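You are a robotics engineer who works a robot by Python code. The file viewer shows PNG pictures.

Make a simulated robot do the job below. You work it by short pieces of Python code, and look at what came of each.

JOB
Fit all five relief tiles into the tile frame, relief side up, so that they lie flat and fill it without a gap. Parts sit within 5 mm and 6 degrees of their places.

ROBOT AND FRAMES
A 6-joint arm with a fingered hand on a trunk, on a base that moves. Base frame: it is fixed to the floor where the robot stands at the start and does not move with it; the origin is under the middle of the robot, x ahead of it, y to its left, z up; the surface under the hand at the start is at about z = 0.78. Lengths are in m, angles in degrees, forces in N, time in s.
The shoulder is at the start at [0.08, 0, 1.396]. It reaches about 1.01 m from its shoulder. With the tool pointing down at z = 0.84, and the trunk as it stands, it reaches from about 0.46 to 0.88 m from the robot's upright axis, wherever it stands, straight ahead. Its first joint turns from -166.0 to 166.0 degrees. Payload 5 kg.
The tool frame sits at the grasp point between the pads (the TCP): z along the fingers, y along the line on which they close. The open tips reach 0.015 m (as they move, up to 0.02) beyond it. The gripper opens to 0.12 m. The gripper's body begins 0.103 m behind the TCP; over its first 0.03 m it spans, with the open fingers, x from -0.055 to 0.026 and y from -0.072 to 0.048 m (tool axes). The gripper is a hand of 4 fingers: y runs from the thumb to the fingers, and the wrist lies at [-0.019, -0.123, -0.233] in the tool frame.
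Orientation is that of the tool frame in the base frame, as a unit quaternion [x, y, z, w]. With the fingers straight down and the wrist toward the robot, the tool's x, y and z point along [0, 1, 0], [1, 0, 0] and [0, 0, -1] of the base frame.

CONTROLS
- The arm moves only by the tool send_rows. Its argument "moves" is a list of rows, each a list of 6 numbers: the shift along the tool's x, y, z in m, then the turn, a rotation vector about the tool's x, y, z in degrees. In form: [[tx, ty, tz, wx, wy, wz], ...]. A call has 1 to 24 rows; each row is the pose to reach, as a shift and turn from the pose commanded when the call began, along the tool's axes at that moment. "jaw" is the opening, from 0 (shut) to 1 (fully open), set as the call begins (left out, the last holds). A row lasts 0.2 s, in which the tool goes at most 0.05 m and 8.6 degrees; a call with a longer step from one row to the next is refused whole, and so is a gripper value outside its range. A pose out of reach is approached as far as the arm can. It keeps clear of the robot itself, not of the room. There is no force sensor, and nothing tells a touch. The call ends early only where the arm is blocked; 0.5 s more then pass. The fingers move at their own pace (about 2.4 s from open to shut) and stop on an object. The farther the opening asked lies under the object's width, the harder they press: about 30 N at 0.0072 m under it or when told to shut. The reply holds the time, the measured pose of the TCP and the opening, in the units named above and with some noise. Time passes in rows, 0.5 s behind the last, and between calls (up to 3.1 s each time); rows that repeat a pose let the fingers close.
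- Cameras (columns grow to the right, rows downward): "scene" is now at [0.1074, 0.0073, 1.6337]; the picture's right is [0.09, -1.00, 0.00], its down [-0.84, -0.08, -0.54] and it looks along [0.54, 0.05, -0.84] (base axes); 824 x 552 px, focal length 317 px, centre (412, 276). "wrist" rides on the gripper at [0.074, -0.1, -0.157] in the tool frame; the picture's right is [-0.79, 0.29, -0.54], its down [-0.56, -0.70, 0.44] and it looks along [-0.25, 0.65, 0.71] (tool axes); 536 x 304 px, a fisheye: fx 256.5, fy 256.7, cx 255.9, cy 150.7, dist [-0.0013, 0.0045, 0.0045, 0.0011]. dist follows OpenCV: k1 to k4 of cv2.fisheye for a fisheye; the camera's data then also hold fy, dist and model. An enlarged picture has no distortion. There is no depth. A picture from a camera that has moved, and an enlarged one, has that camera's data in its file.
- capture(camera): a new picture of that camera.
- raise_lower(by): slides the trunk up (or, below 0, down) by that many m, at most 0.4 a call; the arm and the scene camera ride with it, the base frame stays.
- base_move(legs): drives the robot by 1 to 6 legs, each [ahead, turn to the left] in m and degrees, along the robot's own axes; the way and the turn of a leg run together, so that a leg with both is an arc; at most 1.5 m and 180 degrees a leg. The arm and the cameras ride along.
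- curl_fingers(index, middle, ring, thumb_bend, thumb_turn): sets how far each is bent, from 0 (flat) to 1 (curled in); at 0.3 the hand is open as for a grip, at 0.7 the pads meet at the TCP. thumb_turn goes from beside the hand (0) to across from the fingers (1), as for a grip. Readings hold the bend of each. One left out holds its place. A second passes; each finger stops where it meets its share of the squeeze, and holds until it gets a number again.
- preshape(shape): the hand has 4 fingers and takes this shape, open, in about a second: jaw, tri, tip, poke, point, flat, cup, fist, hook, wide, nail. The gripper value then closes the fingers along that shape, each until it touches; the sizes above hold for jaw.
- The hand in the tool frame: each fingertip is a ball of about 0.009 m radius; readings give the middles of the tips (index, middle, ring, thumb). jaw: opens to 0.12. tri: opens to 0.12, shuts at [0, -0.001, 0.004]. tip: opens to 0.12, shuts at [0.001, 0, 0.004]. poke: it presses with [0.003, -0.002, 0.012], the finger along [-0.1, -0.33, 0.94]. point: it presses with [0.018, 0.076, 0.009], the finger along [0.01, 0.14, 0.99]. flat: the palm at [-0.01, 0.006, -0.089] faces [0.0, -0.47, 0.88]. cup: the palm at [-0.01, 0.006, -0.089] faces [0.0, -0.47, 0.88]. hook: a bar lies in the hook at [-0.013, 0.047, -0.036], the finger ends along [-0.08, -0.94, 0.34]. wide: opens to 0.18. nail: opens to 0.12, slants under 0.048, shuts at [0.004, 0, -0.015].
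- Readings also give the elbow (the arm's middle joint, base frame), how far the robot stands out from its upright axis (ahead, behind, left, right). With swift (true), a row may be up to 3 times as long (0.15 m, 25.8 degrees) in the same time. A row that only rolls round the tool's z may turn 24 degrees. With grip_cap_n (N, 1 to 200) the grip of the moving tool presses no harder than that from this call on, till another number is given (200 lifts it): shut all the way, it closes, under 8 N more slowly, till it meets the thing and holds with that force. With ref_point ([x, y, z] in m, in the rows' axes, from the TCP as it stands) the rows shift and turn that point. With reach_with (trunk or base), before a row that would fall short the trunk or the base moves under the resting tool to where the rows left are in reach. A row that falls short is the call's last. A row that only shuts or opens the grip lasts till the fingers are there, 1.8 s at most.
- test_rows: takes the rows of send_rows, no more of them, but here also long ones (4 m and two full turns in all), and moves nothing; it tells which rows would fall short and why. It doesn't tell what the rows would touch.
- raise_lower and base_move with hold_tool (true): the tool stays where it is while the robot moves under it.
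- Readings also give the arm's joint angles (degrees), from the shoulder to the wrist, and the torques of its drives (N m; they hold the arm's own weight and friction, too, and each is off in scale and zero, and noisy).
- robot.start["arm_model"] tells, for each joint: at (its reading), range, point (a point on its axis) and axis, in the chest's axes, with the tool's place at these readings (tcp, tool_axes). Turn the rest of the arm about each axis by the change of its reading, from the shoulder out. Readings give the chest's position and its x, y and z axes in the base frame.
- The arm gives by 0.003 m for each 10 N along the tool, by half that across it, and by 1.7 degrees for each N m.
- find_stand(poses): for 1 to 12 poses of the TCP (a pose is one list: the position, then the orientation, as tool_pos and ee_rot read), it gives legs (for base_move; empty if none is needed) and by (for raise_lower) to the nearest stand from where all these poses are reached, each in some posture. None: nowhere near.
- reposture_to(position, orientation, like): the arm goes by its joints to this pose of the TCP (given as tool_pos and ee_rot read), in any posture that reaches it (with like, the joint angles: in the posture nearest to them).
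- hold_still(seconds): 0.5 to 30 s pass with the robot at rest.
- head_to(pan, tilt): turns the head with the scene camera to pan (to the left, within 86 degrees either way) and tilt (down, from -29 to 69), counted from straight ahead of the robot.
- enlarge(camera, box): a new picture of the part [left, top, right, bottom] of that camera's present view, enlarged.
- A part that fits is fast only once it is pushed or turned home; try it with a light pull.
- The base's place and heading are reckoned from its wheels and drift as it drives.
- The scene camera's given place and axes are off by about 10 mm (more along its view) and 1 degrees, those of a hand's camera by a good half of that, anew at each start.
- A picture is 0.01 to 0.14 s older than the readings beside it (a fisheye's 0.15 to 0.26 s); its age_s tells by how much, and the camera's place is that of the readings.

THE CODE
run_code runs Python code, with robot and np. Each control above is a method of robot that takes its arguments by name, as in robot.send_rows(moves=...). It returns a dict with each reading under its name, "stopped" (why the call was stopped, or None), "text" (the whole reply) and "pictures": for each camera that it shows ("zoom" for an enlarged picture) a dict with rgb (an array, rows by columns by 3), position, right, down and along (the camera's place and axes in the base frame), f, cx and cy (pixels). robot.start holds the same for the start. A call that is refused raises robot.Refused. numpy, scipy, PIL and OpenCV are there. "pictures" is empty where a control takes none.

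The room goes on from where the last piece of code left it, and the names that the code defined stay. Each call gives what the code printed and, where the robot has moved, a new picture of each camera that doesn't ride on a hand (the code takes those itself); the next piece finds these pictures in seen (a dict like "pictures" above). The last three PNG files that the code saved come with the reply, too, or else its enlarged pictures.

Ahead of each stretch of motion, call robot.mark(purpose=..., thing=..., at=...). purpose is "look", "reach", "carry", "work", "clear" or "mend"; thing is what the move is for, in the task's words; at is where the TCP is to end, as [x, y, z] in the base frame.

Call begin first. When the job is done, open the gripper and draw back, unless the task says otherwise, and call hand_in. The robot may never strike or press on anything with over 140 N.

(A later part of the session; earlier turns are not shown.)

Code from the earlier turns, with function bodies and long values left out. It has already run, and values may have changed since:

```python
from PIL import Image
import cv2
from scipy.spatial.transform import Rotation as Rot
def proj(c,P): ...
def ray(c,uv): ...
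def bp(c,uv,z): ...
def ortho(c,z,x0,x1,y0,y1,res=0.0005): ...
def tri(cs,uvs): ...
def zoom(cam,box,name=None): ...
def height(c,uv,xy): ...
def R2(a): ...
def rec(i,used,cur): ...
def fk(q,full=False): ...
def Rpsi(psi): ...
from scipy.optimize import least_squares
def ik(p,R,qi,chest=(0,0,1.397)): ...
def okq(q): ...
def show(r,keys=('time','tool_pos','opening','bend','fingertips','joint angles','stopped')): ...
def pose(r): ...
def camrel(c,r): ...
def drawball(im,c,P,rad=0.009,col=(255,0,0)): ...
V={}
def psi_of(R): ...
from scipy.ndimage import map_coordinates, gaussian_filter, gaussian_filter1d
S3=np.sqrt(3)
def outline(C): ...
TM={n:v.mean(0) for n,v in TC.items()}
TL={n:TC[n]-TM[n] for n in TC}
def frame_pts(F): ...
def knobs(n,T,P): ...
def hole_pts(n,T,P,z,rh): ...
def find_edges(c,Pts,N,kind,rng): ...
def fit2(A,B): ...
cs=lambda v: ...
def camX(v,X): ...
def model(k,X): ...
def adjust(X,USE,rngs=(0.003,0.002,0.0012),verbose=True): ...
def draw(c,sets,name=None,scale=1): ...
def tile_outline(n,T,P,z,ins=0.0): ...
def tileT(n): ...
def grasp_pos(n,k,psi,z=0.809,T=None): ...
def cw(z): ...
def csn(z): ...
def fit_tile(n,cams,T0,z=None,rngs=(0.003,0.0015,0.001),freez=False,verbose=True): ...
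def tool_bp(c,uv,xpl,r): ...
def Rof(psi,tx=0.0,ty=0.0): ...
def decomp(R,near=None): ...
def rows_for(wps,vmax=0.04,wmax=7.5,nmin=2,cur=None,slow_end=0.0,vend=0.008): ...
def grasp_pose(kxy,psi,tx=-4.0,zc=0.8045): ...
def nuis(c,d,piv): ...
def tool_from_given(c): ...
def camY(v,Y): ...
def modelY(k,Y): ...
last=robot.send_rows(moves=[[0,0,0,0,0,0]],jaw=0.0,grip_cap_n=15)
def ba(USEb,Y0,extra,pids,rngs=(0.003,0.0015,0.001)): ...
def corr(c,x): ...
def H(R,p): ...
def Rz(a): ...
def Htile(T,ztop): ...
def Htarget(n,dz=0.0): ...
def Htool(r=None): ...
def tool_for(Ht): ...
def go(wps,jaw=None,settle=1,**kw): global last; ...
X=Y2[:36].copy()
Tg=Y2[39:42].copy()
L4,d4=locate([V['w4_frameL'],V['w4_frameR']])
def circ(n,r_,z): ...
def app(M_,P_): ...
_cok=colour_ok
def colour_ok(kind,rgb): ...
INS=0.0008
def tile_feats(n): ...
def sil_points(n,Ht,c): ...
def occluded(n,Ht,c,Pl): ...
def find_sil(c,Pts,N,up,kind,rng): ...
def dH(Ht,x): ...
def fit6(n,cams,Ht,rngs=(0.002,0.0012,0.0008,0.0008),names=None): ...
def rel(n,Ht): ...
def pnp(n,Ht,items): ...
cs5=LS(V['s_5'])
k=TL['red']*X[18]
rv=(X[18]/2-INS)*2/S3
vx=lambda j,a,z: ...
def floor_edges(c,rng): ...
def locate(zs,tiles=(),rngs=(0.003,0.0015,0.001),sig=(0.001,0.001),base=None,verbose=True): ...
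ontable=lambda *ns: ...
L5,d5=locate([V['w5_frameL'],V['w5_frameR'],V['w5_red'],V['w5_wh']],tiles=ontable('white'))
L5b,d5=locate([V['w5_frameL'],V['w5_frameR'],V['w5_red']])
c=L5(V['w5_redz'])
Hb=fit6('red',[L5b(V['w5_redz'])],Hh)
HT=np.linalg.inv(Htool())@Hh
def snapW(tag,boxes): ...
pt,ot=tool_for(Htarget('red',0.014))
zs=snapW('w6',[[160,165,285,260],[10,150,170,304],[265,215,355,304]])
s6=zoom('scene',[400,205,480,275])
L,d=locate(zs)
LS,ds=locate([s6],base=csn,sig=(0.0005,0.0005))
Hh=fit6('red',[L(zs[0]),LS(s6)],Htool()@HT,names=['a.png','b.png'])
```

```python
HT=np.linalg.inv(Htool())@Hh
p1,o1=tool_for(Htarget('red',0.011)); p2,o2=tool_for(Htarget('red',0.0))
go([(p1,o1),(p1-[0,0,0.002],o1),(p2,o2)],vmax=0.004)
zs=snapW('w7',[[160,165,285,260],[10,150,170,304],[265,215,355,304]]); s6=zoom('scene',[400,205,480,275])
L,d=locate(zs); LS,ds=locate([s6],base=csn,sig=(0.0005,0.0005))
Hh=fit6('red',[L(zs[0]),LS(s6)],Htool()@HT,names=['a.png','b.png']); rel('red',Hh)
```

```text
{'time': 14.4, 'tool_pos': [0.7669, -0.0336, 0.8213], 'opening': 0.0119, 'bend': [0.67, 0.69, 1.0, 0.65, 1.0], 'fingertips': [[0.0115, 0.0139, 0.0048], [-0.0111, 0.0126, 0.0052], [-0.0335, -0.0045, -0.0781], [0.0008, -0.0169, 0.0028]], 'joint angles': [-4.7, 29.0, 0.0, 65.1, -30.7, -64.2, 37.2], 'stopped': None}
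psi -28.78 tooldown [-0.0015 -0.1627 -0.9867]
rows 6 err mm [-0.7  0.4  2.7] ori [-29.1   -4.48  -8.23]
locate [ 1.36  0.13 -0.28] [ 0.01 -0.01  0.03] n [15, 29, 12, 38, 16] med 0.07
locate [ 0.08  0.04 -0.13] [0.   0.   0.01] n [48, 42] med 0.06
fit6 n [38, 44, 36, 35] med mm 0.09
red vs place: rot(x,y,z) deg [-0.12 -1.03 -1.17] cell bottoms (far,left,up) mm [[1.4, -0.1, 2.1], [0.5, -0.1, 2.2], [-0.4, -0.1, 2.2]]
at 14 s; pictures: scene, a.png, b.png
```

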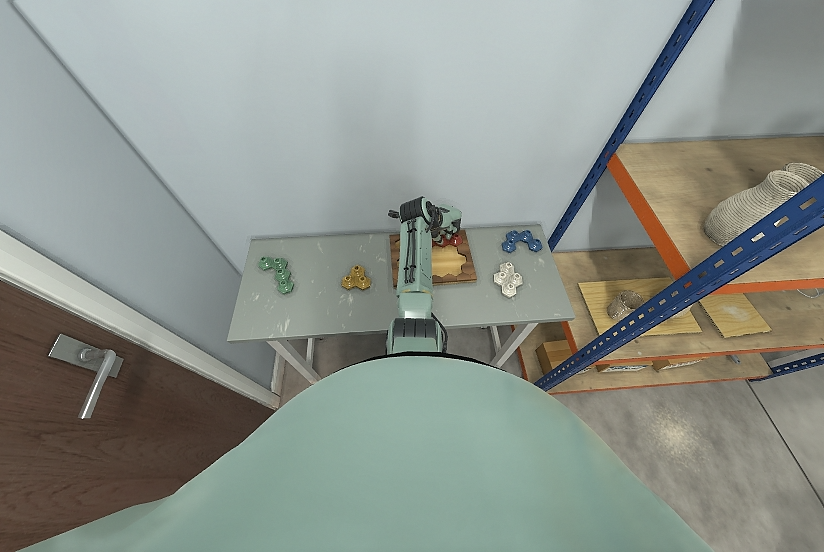

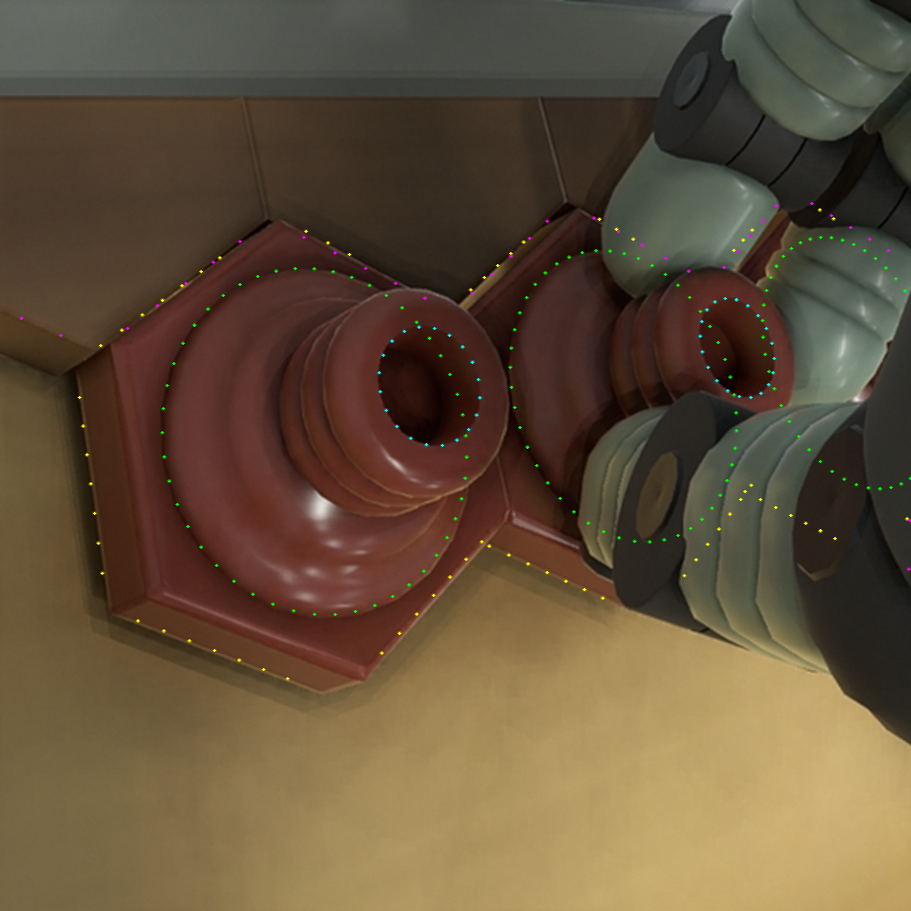

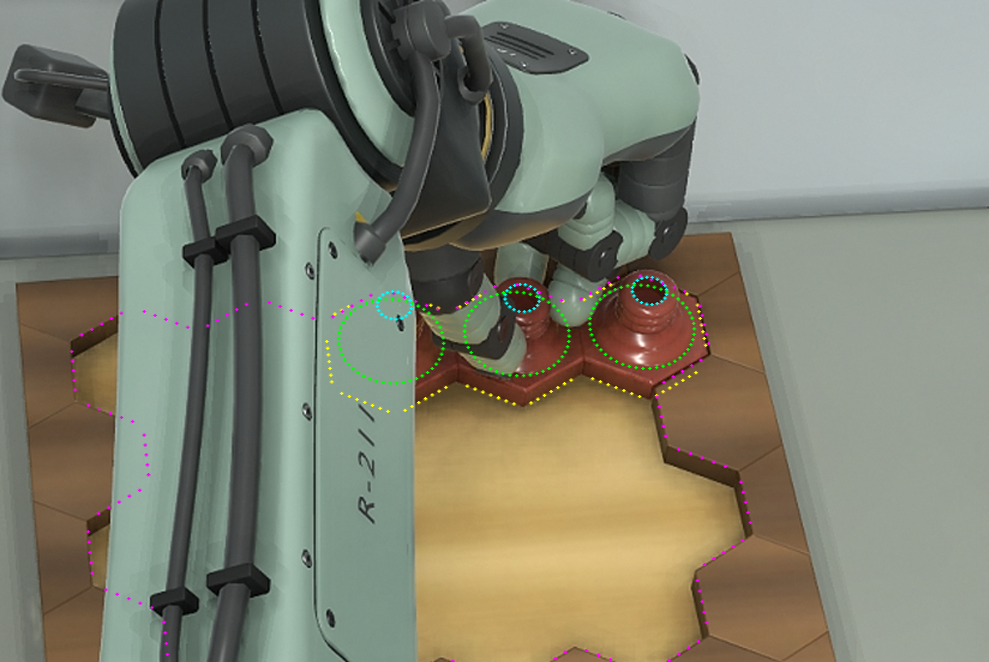

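```python
GP=np.array([0.0015,0.0005,0.0043])
print(knobs('green',tileT('green'),X[18]))
kn=knobs('green',tileT('green'),X[18])[1]; g,o=grasp_pose(kn,-0.4,zc=0.8058)
p0,R0=pose(last); o0=tuple(decomp(R0))
wps=[(p0+[0,0,0.05],o0),(p0+[-0.06,0.1,0.065],(-22,-4,-4)),(g+[0,-0.06,0.06],o),(g+[0,0,0.03],o)]
rows,P=rows_for(wps,vmax=0.046); print(P.round(3)); print(robot.test_rows(moves=rows)['text'])
robot.mark(purpose='clear',thing='red relief tile',at=(p0+[0,0,0.05]).tolist())
last=robot.send_rows(moves=[[0,0,0,0,0,0]],jaw=0.25); show(last)
zs=snapW('w8',[[160,165,285,260],[10,150,170,304],[265,215,355,304]]); s6=zoom('scene',[400,205,480,275])
L,d=locate(zs); LS,ds=locate([s6],base=csn,sig=(0.0005,0.0005))
Hh=fit6('red',[L(zs[0]),LS(s6)],Htarget('red'),names=['a.png','b.png']); rel('red',Hh)
```

```text
[[0.62742038 0.52170019]
 [0.62714526 0.47751266]
 [0.58874018 0.45565716]
 [0.5503351  0.43380166]]
[[  0.767  -0.034   0.835 -29.098  -4.482  -8.225]
 [  0.759  -0.02    0.868 -28.116  -4.415  -7.641]
 [  0.737   0.016   0.879 -25.609  -4.245  -6.148]
 [  0.719   0.054   0.882 -22.996  -4.125  -4.937]
 [  0.705   0.095   0.882 -20.38   -4.063  -4.083]
 [  0.693   0.136   0.882 -17.776  -4.028  -3.388]
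 [  0.682   0.177   0.881 -15.183  -4.009  -2.79 ]
 [  0.672   0.219   0.879 -12.6    -4.     -2.26 ]
 [  0.662   0.26    0.877 -10.024  -4.     -1.782]
 [  0.653   0.302   0.875  -7.504  -4.     -1.316]
 [  0.644   0.344   0.872  -5.081  -4.     -0.867]
 [  0.635   0.385   0.868  -2.802  -4.     -0.445]
 [  0.628   0.427   0.861  -0.864  -4.     -0.086]
 [  0.626   0.464   0.846  -0.4    -4.      0.   ]
 [  0.626   0.476   0.84   -0.4    -4.      0.   ]]
every row is in reach
fingertips at the last pose, as now bent (base frame): [[0.644, 0.488, 0.835], [0.641, 0.466, 0.836], [0.619, 0.445, 0.916], [0.613, 0.478, 0.835]]
{'time': 16.0, 'tool_pos': [0.7665, -0.0338, 0.8201], 'opening': 0.0299, 'bend': [0.6, 0.6, 0.95, 0.6, 1.0], 'fingertips': [[0.011, 0.0235, 0.0046], [-0.0112, 0.0233, 0.0052], [-0.0336, -0.0086, -0.0655], [0.0004, -0.0258, 0.0041]], 'joint angles': [-4.7, 29.0, 0.0, 65.0, -30.7, -64.2, 37.2], 'stopped': None}
psi -28.95 tooldown [-0.0054 -0.1603 -0.9871]
locate [1.22 0.19 0.06] [ 0.01 -0.02  0.02] n [26, 29, 11, 6, 38, 11] med 0.08
locate [-0.01 -0.02 -0.15] [0.01 0.   0.  ] n [50, 42] med 0.07
fit6 n [39, 45, 40, 28] med mm 0.08
red vs place: rot(x,y,z) deg [-0.09 -0.84 -1.14] cell bottoms (far,left,up) mm [[1.4, -0.1, 1.9], [0.5, -0.1, 2.0], [-0.4, -0.1, 2.1]]
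at 16 s; pictures: scene, a.png, b.png
```

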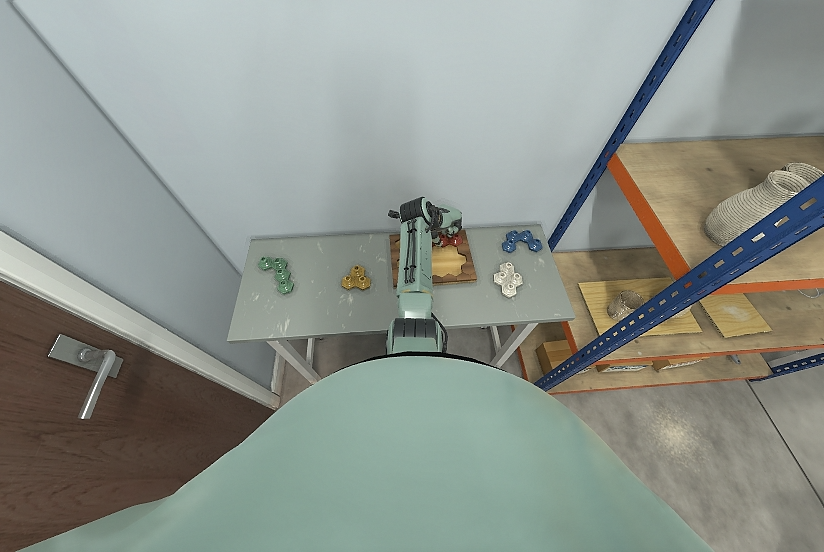

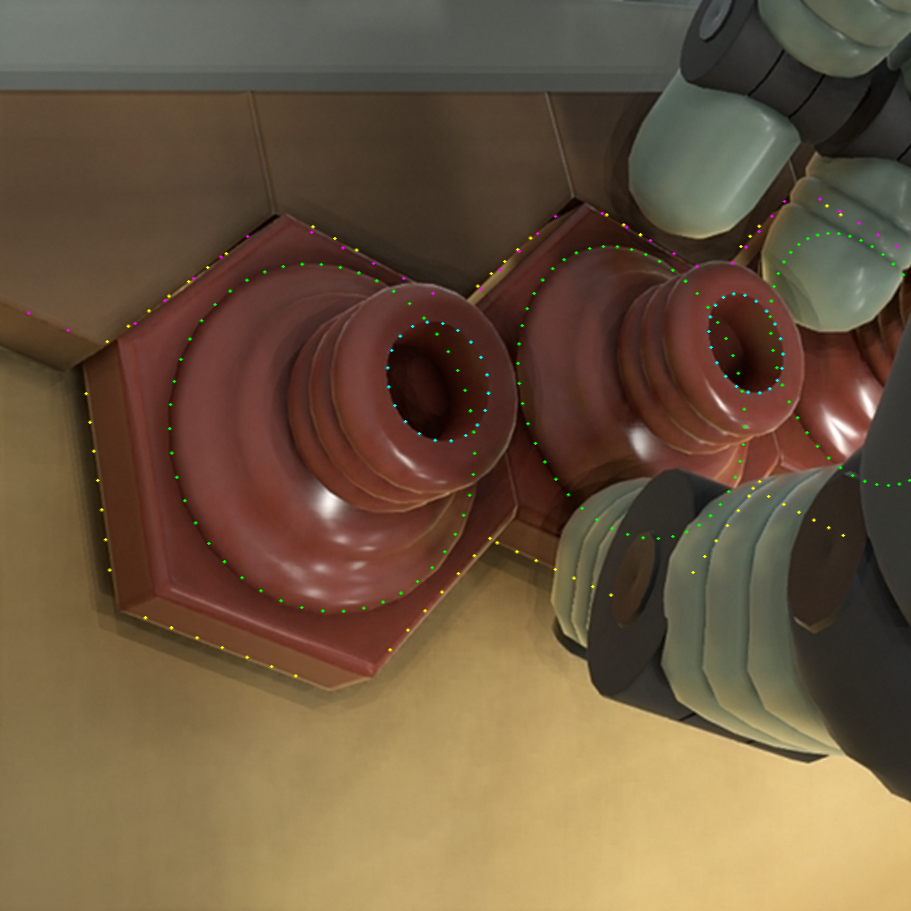

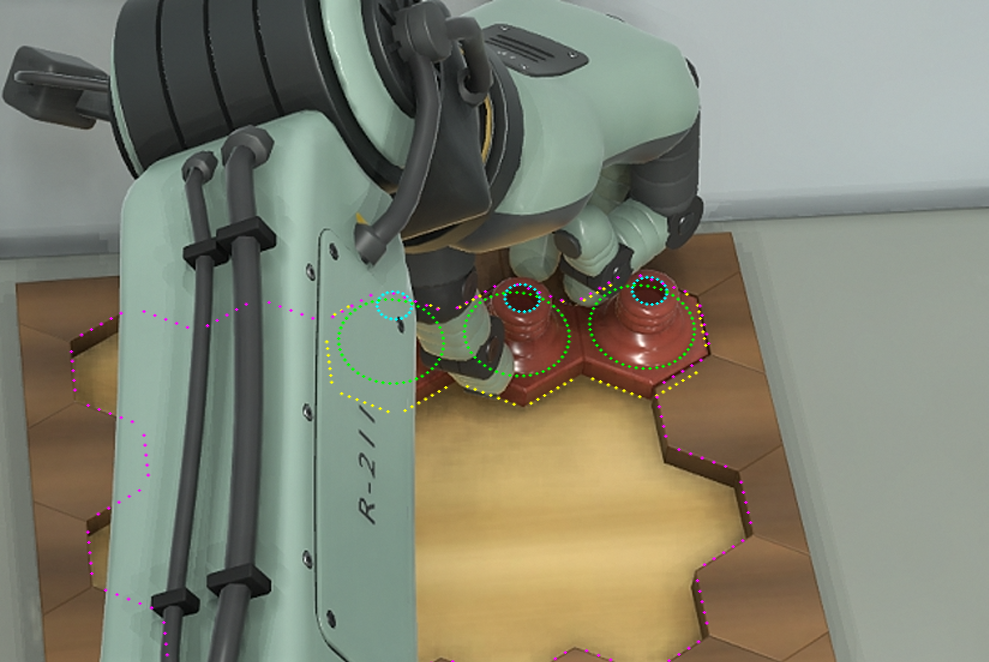

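```python
cams=[L(z) for z in zs]+[L5(V[k]) for k in ('w5_frameL','w5_frameR')]+[L4(V[k]) for k in ('w4_frameL','w4_frameR')]+[csn(V['s_frame1']),csn(V['s_frame0b'])]
L1,_=locate([V['w1_frameL'],V['w1_frameR']]); cams+=[L1(V['w1_frameL']),L1(V['w1_frameR'])]
Pt,N=frame_pts(X[12:18]); rowsA=[];rowsB=[]
for c in cams:
    P_,E=floor_edges(c,0.002)
    for e in E:
        i=int(e[0]); u=proj(c,P_[i]); jn=(proj(c,P_[i]+N[i]*1e-4)-u)@e[3:5]/1e-4; jz=(proj(c,P_[i]+[0,0,1e-4])-u)@e[3:5]/1e-4
        (rowsA if P_[i,2]<0.795 else rowsB).append([jn/e[5],jz/e[5],(e[1:3]-u)@e[3:5]/e[5]])
for nm,A in (('foot',np.array(rowsA)),('top, wall hidden',np.array(rowsB))):
    s=least_squares(lambda x:(A[:,:2]@x-A[:,2])/1e-4,[0,0],loss='cauchy',x_scale=1e-3); print(nm,len(A),'d outward, dz mm',(s.x*1000).round(2),'slopes',np.percentile(A[:,1],[5,50,95]).round(2))
za=zoom('wrist',[140,185,200,235],'a.png'); zb=zoom('scene',[455,262,485,290],'b.png'); zc=zoom('scene',[436,226,472,252],'c.png')
```

```text
locate [-1.34 -0.42  0.08] [-0.   -0.08  0.07] n [79, 77, 83, 80] med 0.07
foot 433 d outward, dz mm [-0.05  0.23] slopes [0.06 0.66 1.77]
top, wall hidden 222 d outward, dz mm [-0.12 -0.14] slopes [-1.17 -0.43 -0.04]
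at 16 s; pictures: a.png, b.png, c.png
```

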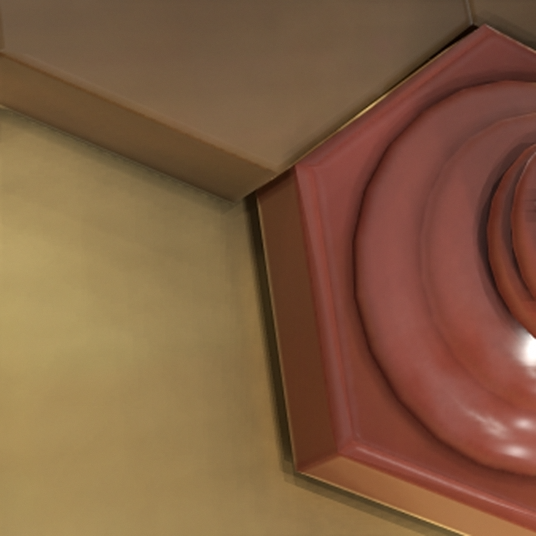

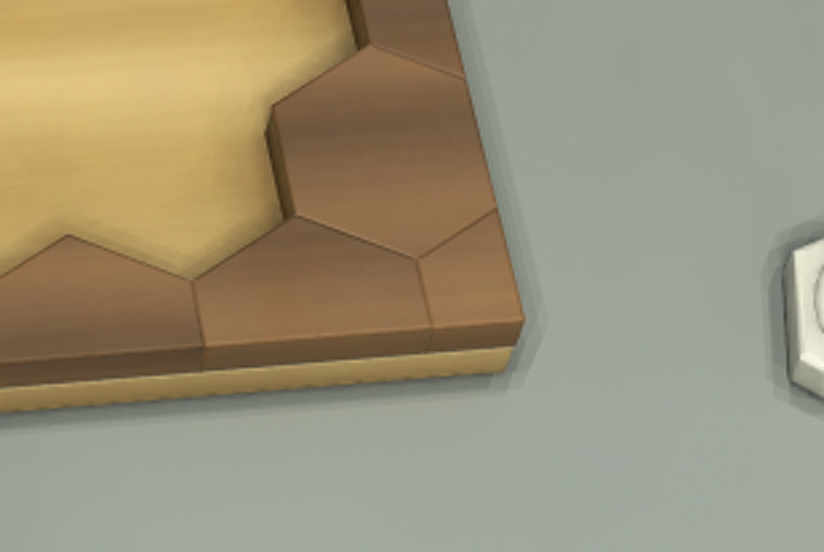

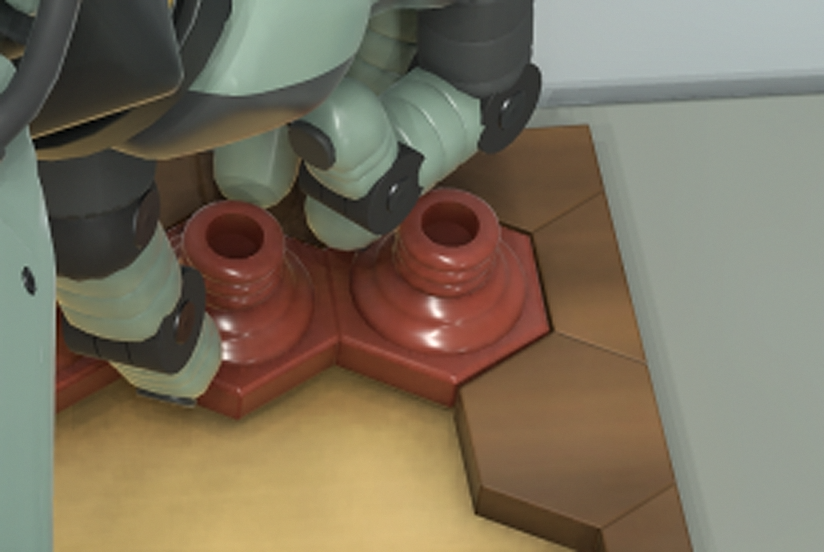

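```python
items=[('red',L1(V['w1_red1']),tileT('red')),('red',L1(V['w1_red']),tileT('red')),('red',L4(V['w4_red']),Tg),('blue',L1(V['w1_bw']),tileT('blue')),('yellow',csn(V['s_y0']),tileT('yellow')),('green',csn(V['s_g0']),tileT('green')),('blue',csn(V['s_b1']),tileT('blue'))]
RA={'bot':[],'top':[]}
for n,c,T in items:
    T=fit_tile(n,[c],T,rngs=(0.0015,0.001),verbose=False)[:3]
    Ht=Htile(T,X[19]); sp,sn=sil_points(n,Ht,c); keep=~occluded(n,Ht,c,sp); sp=sp[keep]; sn=sn[keep]
    Pw=app(Ht,sp); Nw=sn@Ht[:3,:3].T; E=find_sil(c,Pw,Nw,Ht[:3,2],n,0.002); loc={'bot':[],'top':[]}
    for e in E:
        i=int(e[0]); u=proj(c,Pw[i]); jn=(proj(c,Pw[i]+Nw[i]*1e-4)-u)@e[3:5]/1e-4; jz=(proj(c,Pw[i]+[0,0,1e-4])-u)@e[3:5]/1e-4
        row=[jn/e[5],jz/e[5],(e[1:3]-u)@e[3:5]/e[5]]; kx='bot' if sp[i,2]<-0.025 else 'top'; RA[kx].append(row); loc[kx].append(row)
    A=np.array(loc['bot']); print(n,[(round(s_,1),round(np.median(A[np.abs(A[:,1]-s_)<0.11,2])*1000,2)) for s_ in np.unique(np.round(A[:,1]*5)/5)])
for nm,A in RA.items():
    A=np.array(A); s=least_squares(lambda x:(A[:,:2]@x-A[:,2])/1e-4,[0,0],loss='cauchy',x_scale=1e-3); print(nm,len(A),'d outward, dz mm',(s.x*1000).round(2),'slopes',np.percentile(A[:,1],[5,50,95]).round(2))
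c=LS(zb); tp=bp(c,[(524,320)],X[15])[0]; print(tp,height(c,(516,346),tp[:2]),height(c,(508,371),tp[:2]))
```

```text
red [(np.float64(-0.2), np.float64(-1.03)), (np.float64(-0.0), np.float64(-0.2))]
red [(np.float64(-0.4), np.float64(-0.22)), (np.float64(-0.2), np.float64(-1.0)), (np.float64(-0.0), np.float64(-0.17))]
red [(np.float64(-0.6), np.float64(1.91)), (np.float64(-0.4), np.float64(-0.48))]
blue [(np.float64(-1.8), np.float64(1.76)), (np.float64(-1.6), np.float64(0.46)), (np.float64(-1.4), np.float64(0.24)), (np.float64(-0.2), np.float64(-0.92)), (np.float64(-0.0), np.float64(-0.24))]
yellow [(np.float64(-0.6), np.float64(-0.38)), (np.float64(-0.4), np.float64(-0.28)), (np.float64(-0.2), np.float64(-1.18))]
green [(np.float64(-0.8), np.float64(-0.25)), (np.float64(-0.6), np.float64(-0.49)), (np.float64(-0.2), np.float64(-1.47))]
blue [(np.float64(-1.0), np.float64(-0.42)), (np.float64(-0.8), np.float64(-0.41)), (np.float64(-0.6), np.float64(0.48)), (np.float64(-0.4), np.float64(-0.29))]
bot 266 d outward, dz mm [-0.38 -0.04] slopes [-1.54 -0.35 -0.03]
top 203 d outward, dz mm [ 0.02 -0.02] slopes [0.11 0.32 0.61]
[ 0.63264918 -0.14549448  0.80005658] [ 0.63258698 -0.14570307  0.7905573 ] [ 0.63254193 -0.14585375  0.78123873]
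at 16 s; pictures: none, as the robot has not moved
```

```python
Ht=fit6('red',[L4(V['w4_red'])],Htile(Tg,X[19])); print(Ht[:3,3],Rot.from_matrix(Ht[:3,:3]).as_rotvec(degrees=True).round(2))
Ht=fit6('red',[L1(V['w1_red']),csn(V['s_frame1'])],Htile(tileT('red'),X[19])); print(Ht[:3,3],Rot.from_matrix(Ht[:3,:3]).as_rotvec(degrees=True).round(2))
Ht=fit6('red',[L(zs[0])],Hh); rel('red',Ht)
Ht=fit6('red',[LS(zc)],Hh); rel('red',Ht)
Ht=fit6('red',[LS(zc),L(zs[0]),L(za)],Hh); rel('red',Ht)
zt_=zoom('scene',[362,235,396,272]); zw_=zoom('wrist',[0,140,60,260])
def sweep(c1,c2,box,zr):
    out=[]
    for z in zr:
        a,b=[ortho(c,z,*box,0.0004).astype(float).mean(2) for c in (c1,c2)]; m=(a>0)&(b>0)
        a,b=[gaussian_filter(i,1.5)-gaussian_filter(i,8) for i in (a,b)]
        m=cv2.erode(m.astype(np.uint8),np.ones((41,41)))>0; m[:10]=m[-10:]=False
        out.append(np.corrcoef(a[m],b[m])[0,1])
    return zr[int(np.argmax(out))].round(4),np.max(out).round(2)
zr=np.arange(0.774,0.786,0.0002); L0,_=locate([V['w0_frame']],verbose=False)
for nm,c2 in [('w0',L0(V['w0_z4'])),('w4',L4(V['w4_yel'])),('w3',L4(V['w3_frameL']))]:
    try: print(nm,sweep(LS(zt_),c2,(0.65,0.71,0.135,0.20),zr))
    except Exception as e: print(nm,e)
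Image.fromarray(np.hstack([ortho(c,0.78,0.62,0.8,0.12,0.24,0.0004) for c in (LS(zt_),L0(V['w0_z4']),L4(V['w3_frameL']))])).save('a.png')
```

```text
fit6 n [40, 43] med mm 0.04
[0.53933985 0.01025397 0.80936141] [-0.33 -0.64  1.32]
fit6 n [60, 60, 60, 80] med mm 0.06
[ 0.53706018 -0.00006159  0.80988837] [-0.11 -0.13  0.23]
fit6 n [39, 45] med mm 0.04
red vs place: rot(x,y,z) deg [-0.29 -0.55 -1.02] cell bottoms (far,left,up) mm [[1.3, -0.5, 1.6], [0.5, -0.5, 1.8], [-0.3, -0.5, 2.0]]
fit6 n [40, 32] med mm 0.03
red vs place: rot(x,y,z) deg [-0.83 -1.54 -1.81] cell bottoms (far,left,up) mm [[4.3, -1.1, -1.1], [2.9, -1.0, -0.5], [1.5, -1.0, 0.1]]
fit6 n [40, 30, 39, 45, 19] med mm 0.08
red vs place: rot(x,y,z) deg [-0.16 -0.75 -1.13] cell bottoms (far,left,up) mm [[1.3, -0.2, 1.9], [0.5, -0.2, 2.0], [-0.4, -0.2, 2.1]]
w0 (np.float64(0.779), np.float64(0.9))
w4 (np.float64(0.7786), np.float64(0.69))
w3 (np.float64(0.774), np.float64(0.79))
at 16 s; pictures: a.png
```

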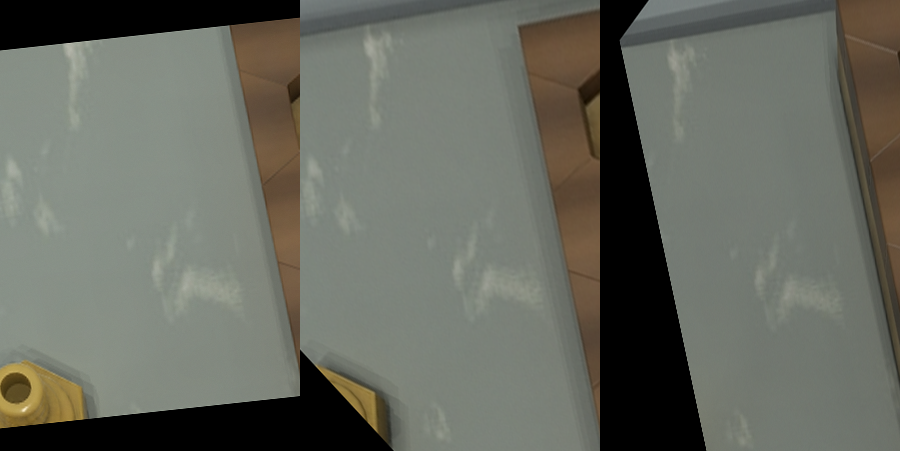

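```python
def Htarget(n,dz=0.0): return Htile(np.r_[X[12:14]+R2(X[14])@TM[n]*X[16],X[14]],X[19]+0.0118+dz)
CMD=None
def go(wps,jaw=None,settle=1,free=True,**kw):
    """rows start from the tracked commanded pose; in free air the track is blended with the reading"""
    global last,CMD
    extra={k:kw.pop(k) for k in ('grip_cap_n','reach_with') if k in kw}
    rows,P=rows_for(wps,cur=CMD,**kw); rows=rows+[rows[-1]]*settle
    if jaw is not None: extra['jaw']=jaw
    last=robot.send_rows(moves=rows,**extra); show(last)
    p,R=pose(last); print('rows',len(rows),'err mm',((p-P[-1,:3])*1000).round(1),'ori',decomp(R).round(2))
    CMD=(p,R) if free else (P[-1,:3],Rof(*P[-1,3:])); return last
p0,R0=pose(last); o0=tuple(decomp(R0))
wps=[(p0+[0,0,0.055],o0),(p0+[-0.06,0.1,0.065],(-22,-4,-4)),(g+[0,-0.06,0.06],o),(g+[0,0,0.028],o)]
robot.mark(purpose='reach',thing='green relief tile',at=g.tolist())
go(wps,vmax=0.046)
w=robot.capture(camera='wrist')['pictures']['wrist']
draw(cw(w),[(model('green',X)[0],(0,255,255))],'a.png',2)
s6=zoom('scene',[385,222,480,292],'b.png'); LS,ds=locate([s6],base=csn,sig=(0.0005,0.0005))
zr_=zoom('scene',[415,226,472,256])
Hred=fit6('red',[LS(zr_)],Hh); rel('red',Hred)
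Tred=fit_tile('red',[LS(zr_)],np.r_[Hh[:2,3],X[14]-1],z=X[19]+0.0118,rngs=(0.0015,0.001)); rel('red',Htile(Tred,Tred[3]))
```

```text
{'time': 19.6, 'tool_pos': [0.6281, 0.4778, 0.8359], 'opening': 0.03, 'bend': [0.6, 0.6, 0.95, 0.6, 1.0], 'fingertips': [[0.011, 0.0235, 0.0046], [-0.0112, 0.0233, 0.0052], [-0.0331, -0.0082, -0.0647], [0.0004, -0.0258, 0.0041]], 'joint angles': [-48.2, 37.0, 0.0, 53.9, -32.8, -65.3, 55.6], 'stopped': None}
psi -0.4 tooldown [ 0.065  -0.0059 -0.9979]
rows 16 err mm [ 1.8  1.8 -2.2] ori [-0.41 -3.73 -0.31]
locate [ 0.07 -0.18 -0.25] [ 0.02  0.01 -0.01] n [133, 116] med 0.05
fit6 n [60, 66] med mm 0.06
red vs place: rot(x,y,z) deg [-0.99 -1.25 -1.88] cell bottoms (far,left,up) mm [[4.7, -1.3, -3.7], [3.2, -1.3, -3.0], [1.8, -1.2, -2.3]]
red [ 0.769  -0.0321 10.3585  0.8219] n [[20, 20, 20]] med mm 0.04
red vs place: rot(x,y,z) deg [ 0.    0.   -1.14] cell bottoms (far,left,up) mm [[1.1, -0.1, 0.0], [0.2, -0.1, 0.0], [-0.7, -0.1, 0.0]]
at 20 s; pictures: scene, a.png, b.png
```

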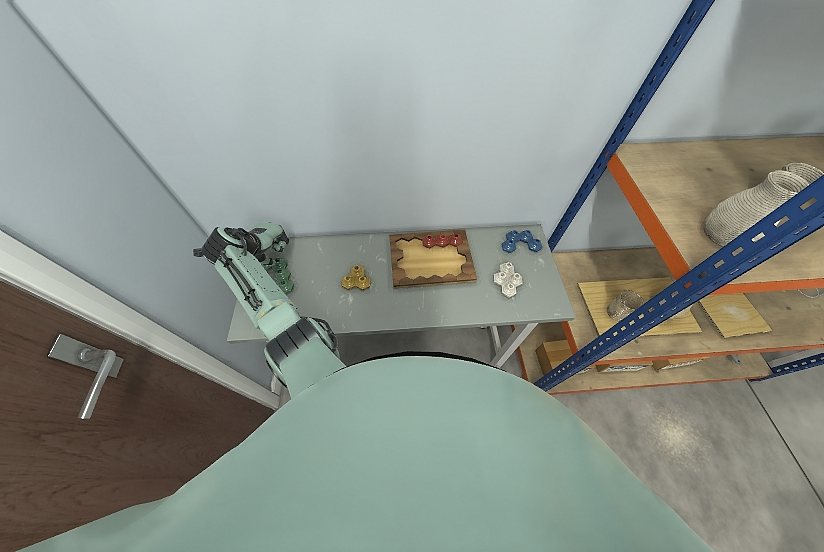

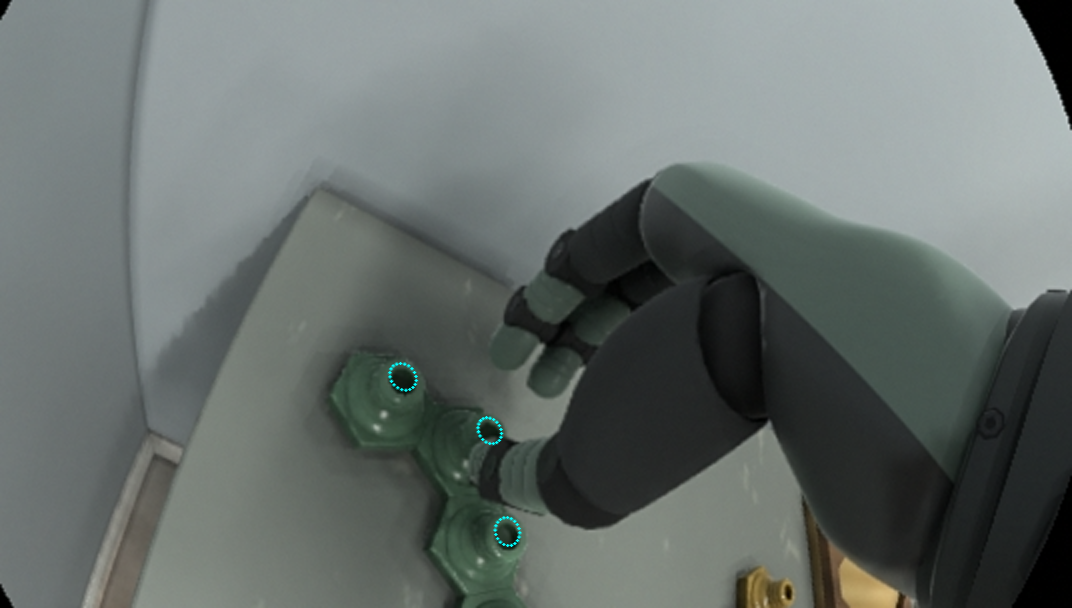

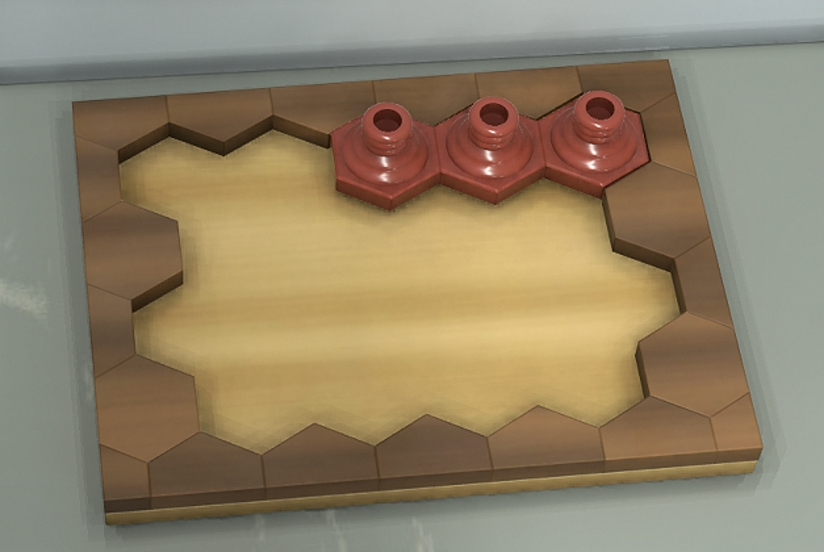

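```python
PLACED={'red':Tred[:3]}
zg1=zoom('wrist',[160,165,280,300]); V['w9_g']=zg1
Tn=fit_tile('green',[cw(zg1)],tileT('green'))[:3]; print(Tn-tileT('green')); fit_tile('green',[cw(zg1)],Tn,freez=True)
kn=knobs('green',Tn,X[18])[1]; g,o=grasp_pose(kn,-2,zc=0.8058); print(g)
robot.mark(purpose='reach',thing='green relief tile',at=g.tolist())
go([(g+[0,0,0.018],o),(g+[0,0,0.012],o),(g,o)],vmax=0.009)
zg2=zoom('wrist',[160,140,300,290]); c=cw(zg2)
draw(c,[(hole_pts('green',Tn,X[18],X[19],X[20])[0],(0,255,255))],'a.png',1.6)
Tn2=fit_tile('green',[c],Tn)[:3]; p,R=pose(last); print('knobs in tool',((np.c_[knobs('green',Tn2,X[18]),[0.8058]*4]-p)@R).round(4))
```

```text
green [  0.5961   0.4708 -60.4903   0.8101] n [[20, 10, 20, 0]] med mm 0.04
[-0.00231617 -0.00139791 -0.1335615 ]
green [  0.5963   0.4707 -60.4863   0.8098] n [[20, 10, 20, 0]] med mm 0.03
[0.62399087 0.47457655 0.81005465]
{'time': 20.9, 'tool_pos': [0.624, 0.4748, 0.8099], 'opening': 0.03, 'bend': [0.6, 0.6, 0.95, 0.6, 1.0], 'fingertips': [[0.011, 0.0235, 0.0046], [-0.0112, 0.0233, 0.0052], [-0.0331, -0.0082, -0.0647], [0.0004, -0.0258, 0.0041]], 'joint angles': [-48.8, 36.9, 0.0, 49.6, -35.2, -62.5, 60.5], 'stopped': None}
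psi -1.86 tooldown [ 0.0734 -0.0068 -0.9973]
rows 6 err mm [ 0.   0.2 -0.2] ori [-1.87 -4.22 -0.26]
green [  0.5951   0.4697 -60.3199   0.8101] n [[20, 19, 10, 0]] med mm 0.18
knobs in tool [[ 0.0444 -0.0017  0.0038]
 [ 0.0003 -0.0005  0.0041]
 [-0.0228 -0.0381  0.0014]
 [-0.046  -0.0756 -0.0013]]
at 21 s; pictures: scene, a.png
```

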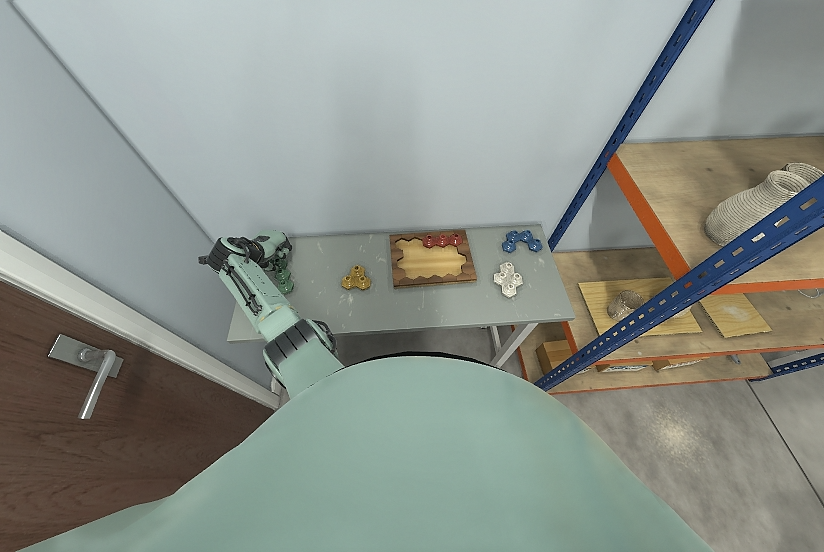

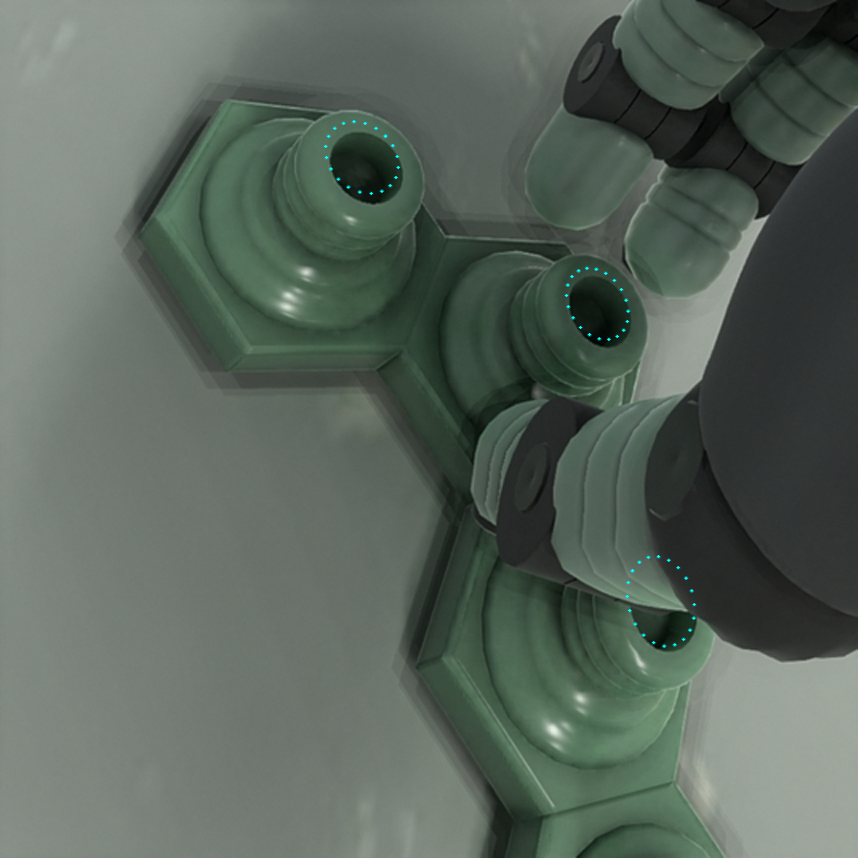

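```python
last=robot.send_rows(moves=[[0,0,0,0,0,0]],jaw=0.0,grip_cap_n=15); show(last)
zg3=zoom('wrist',[160,140,300,290]); c=cw(zg3)
Hg=fit6('green',[c],Htile(Tn2,X[19]),rngs=(0.003,0.002,0.001,0.0008),names=['a.png']); print(Hg[:3,3],Rot.from_matrix(Hg[:3,:3]).as_euler('xyz',degrees=True).round(2))
HT=np.linalg.inv(Htool())@Hg; print('knob top in tool',app(HT,np.c_[TL['green']*X[18],np.zeros(4)])[1].round(4))
pt,ot=tool_for(Htarget('green',0.030)); print(pt,ot)
p0,R0=CMD; o0=tuple(decomp(R0))
wps=[(p0+[0,0,0.06],o0),(np.r_[pt[0]-0.03,pt[1]+0.08,0.875],(ot[0]-8,ot[1],ot[2])),(pt+[0,0,0.015],ot),(pt,ot)]
rows,P=rows_for(wps,cur=CMD,vmax=0.04); print(P.round(3)); print(robot.test_rows(moves=rows)['text'])
```

```text
{'time': 22.4, 'tool_pos': [0.6241, 0.4749, 0.8107], 'opening': 0.0122, 'bend': [0.66, 0.68, 0.98, 0.66, 1.0], 'fingertips': [[0.0109, 0.0149, 0.005], [-0.0121, 0.013, 0.0033], [-0.0328, -0.008, -0.0701], [0.0004, -0.0167, 0.0032]], 'joint angles': [-48.8, 36.7, 0.0, 49.8, -35.3, -62.6, 60.5], 'stopped': None}
psi -1.86 tooldown [ 0.0762 -0.0069 -0.9971]
fit6 n [40, 53] med mm 0.03
[0.59599874 0.46941445 0.81092096] [  0.94  -0.55 -59.9 ]
knob top in tool [ 0.0001  0.0006 -0.0007]
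[0.71795851 0.02471817 0.8511863 ] (np.float64(69.52741122795656), np.float64(-3.294616205678081), np.float64(-0.2792384498202573))
[[ 0.624  0.475  0.822 -1.865 -4.219 -0.256]
 [ 0.626  0.465  0.852 -0.167 -4.195 -0.256]
 [ 0.632  0.429  0.863  5.931 -4.106 -0.258]
 [ 0.638  0.392  0.868 12.26  -4.013 -0.261]
 [ 0.645  0.355  0.871 18.628 -3.92  -0.263]
 [ 0.651  0.318  0.872 25.009 -3.827 -0.266]
 [ 0.658  0.281  0.873 31.394 -3.734 -0.268]
 [ 0.664  0.243  0.873 37.725 -3.643 -0.27 ]
 [ 0.671  0.206  0.873 43.97  -3.554 -0.273]
 [ 0.678  0.169  0.873 50.093 -3.47  -0.275]
 [ 0.686  0.132  0.873 56.036 -3.392 -0.277]
 [ 0.694  0.095  0.872 61.609 -3.325 -0.278]
 [ 0.705  0.059  0.87  66.095 -3.295 -0.279]
 [ 0.717  0.027  0.862 69.31  -3.295 -0.279]
 [ 0.718  0.025  0.851 69.527 -3.295 -0.279]]
every row is in reach
fingertips at the last pose, as now bent (base frame): [[0.711, 0.041, 0.845], [0.732, 0.031, 0.846], [0.742, 0.0, 0.92], [0.71, 0.009, 0.845]]
at 22 s; pictures: scene, a.png
```

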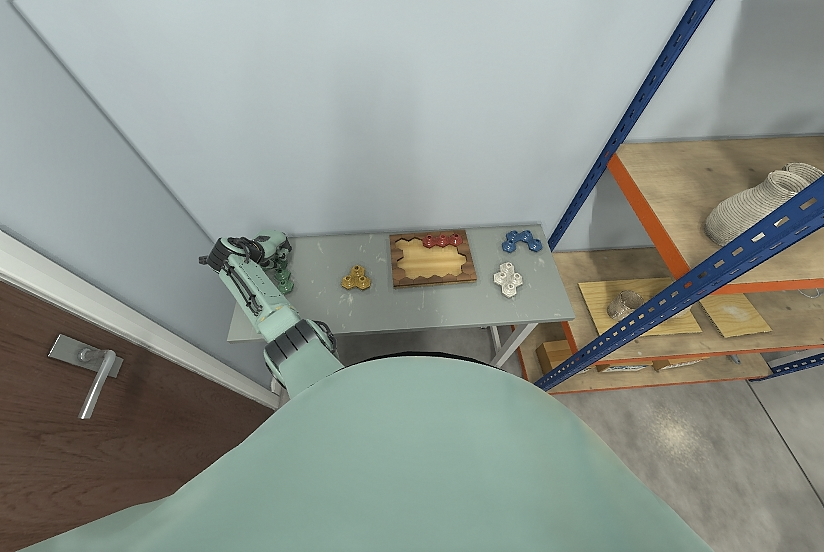

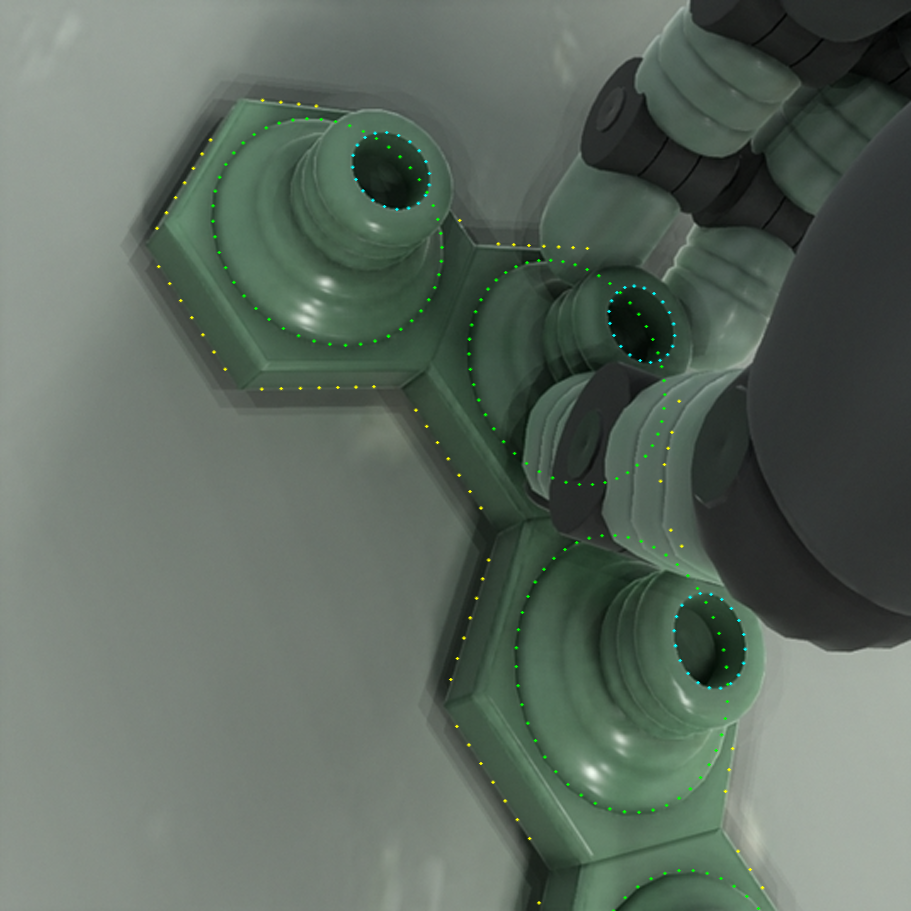

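```python
_cok2=colour_ok
def colour_ok(kind,rgb):
    r_,g,b=rgb[...,0],rgb[...,1],rgb[...,2]
    if kind=='green': return (g>1.1*r_)&(g>1.05*b)&(g>45)
    if kind=='blue': return (b>1.15*r_)&(b>45)
    if kind=='yellow': return (r_>1.3*b)&(g>1.15*b)&(r_>55)
    if kind=='white': return (r_>100)&(r_>=0.98*b)&(r_<1.35*b)&(r_>0.95*g)
    if kind=='red': return (r_>1.25*g)&(r_>40)
    return _cok2(kind,rgb)
robot.mark(purpose='carry',thing='green relief tile',at=tool_for(Htarget('green'))[0].tolist())
go([(p0+[0,0,0.04],o0)],vmax=0.014)
zg4=zoom('wrist',[160,140,300,290]); c=cw(zg4)
draw(c,[(app(Htool()@HT,tile_feats('green')['hole'][0]),(0,255,255))],'a.png',1.6);
```

```text
{'time': 23.8, 'tool_pos': [0.6236, 0.473, 0.8499], 'opening': 0.0111, 'bend': [0.66, 0.68, 1.0, 0.66, 1.0], 'fingertips': [[0.0109, 0.0149, 0.005], [-0.0107, 0.0132, 0.0041], [-0.0328, -0.0049, -0.0776], [0.0004, -0.0167, 0.0032]], 'joint angles': [-48.7, 35.7, 0.0, 58.4, -33.3, -68.7, 55.9], 'stopped': None}
psi -1.86 tooldown [ 0.0748 -0.0055 -0.9972]
rows 6 err mm [-0.4 -1.8  0. ] ori [-1.87 -4.3  -0.17]
at 24 s; pictures: scene, a.png
```

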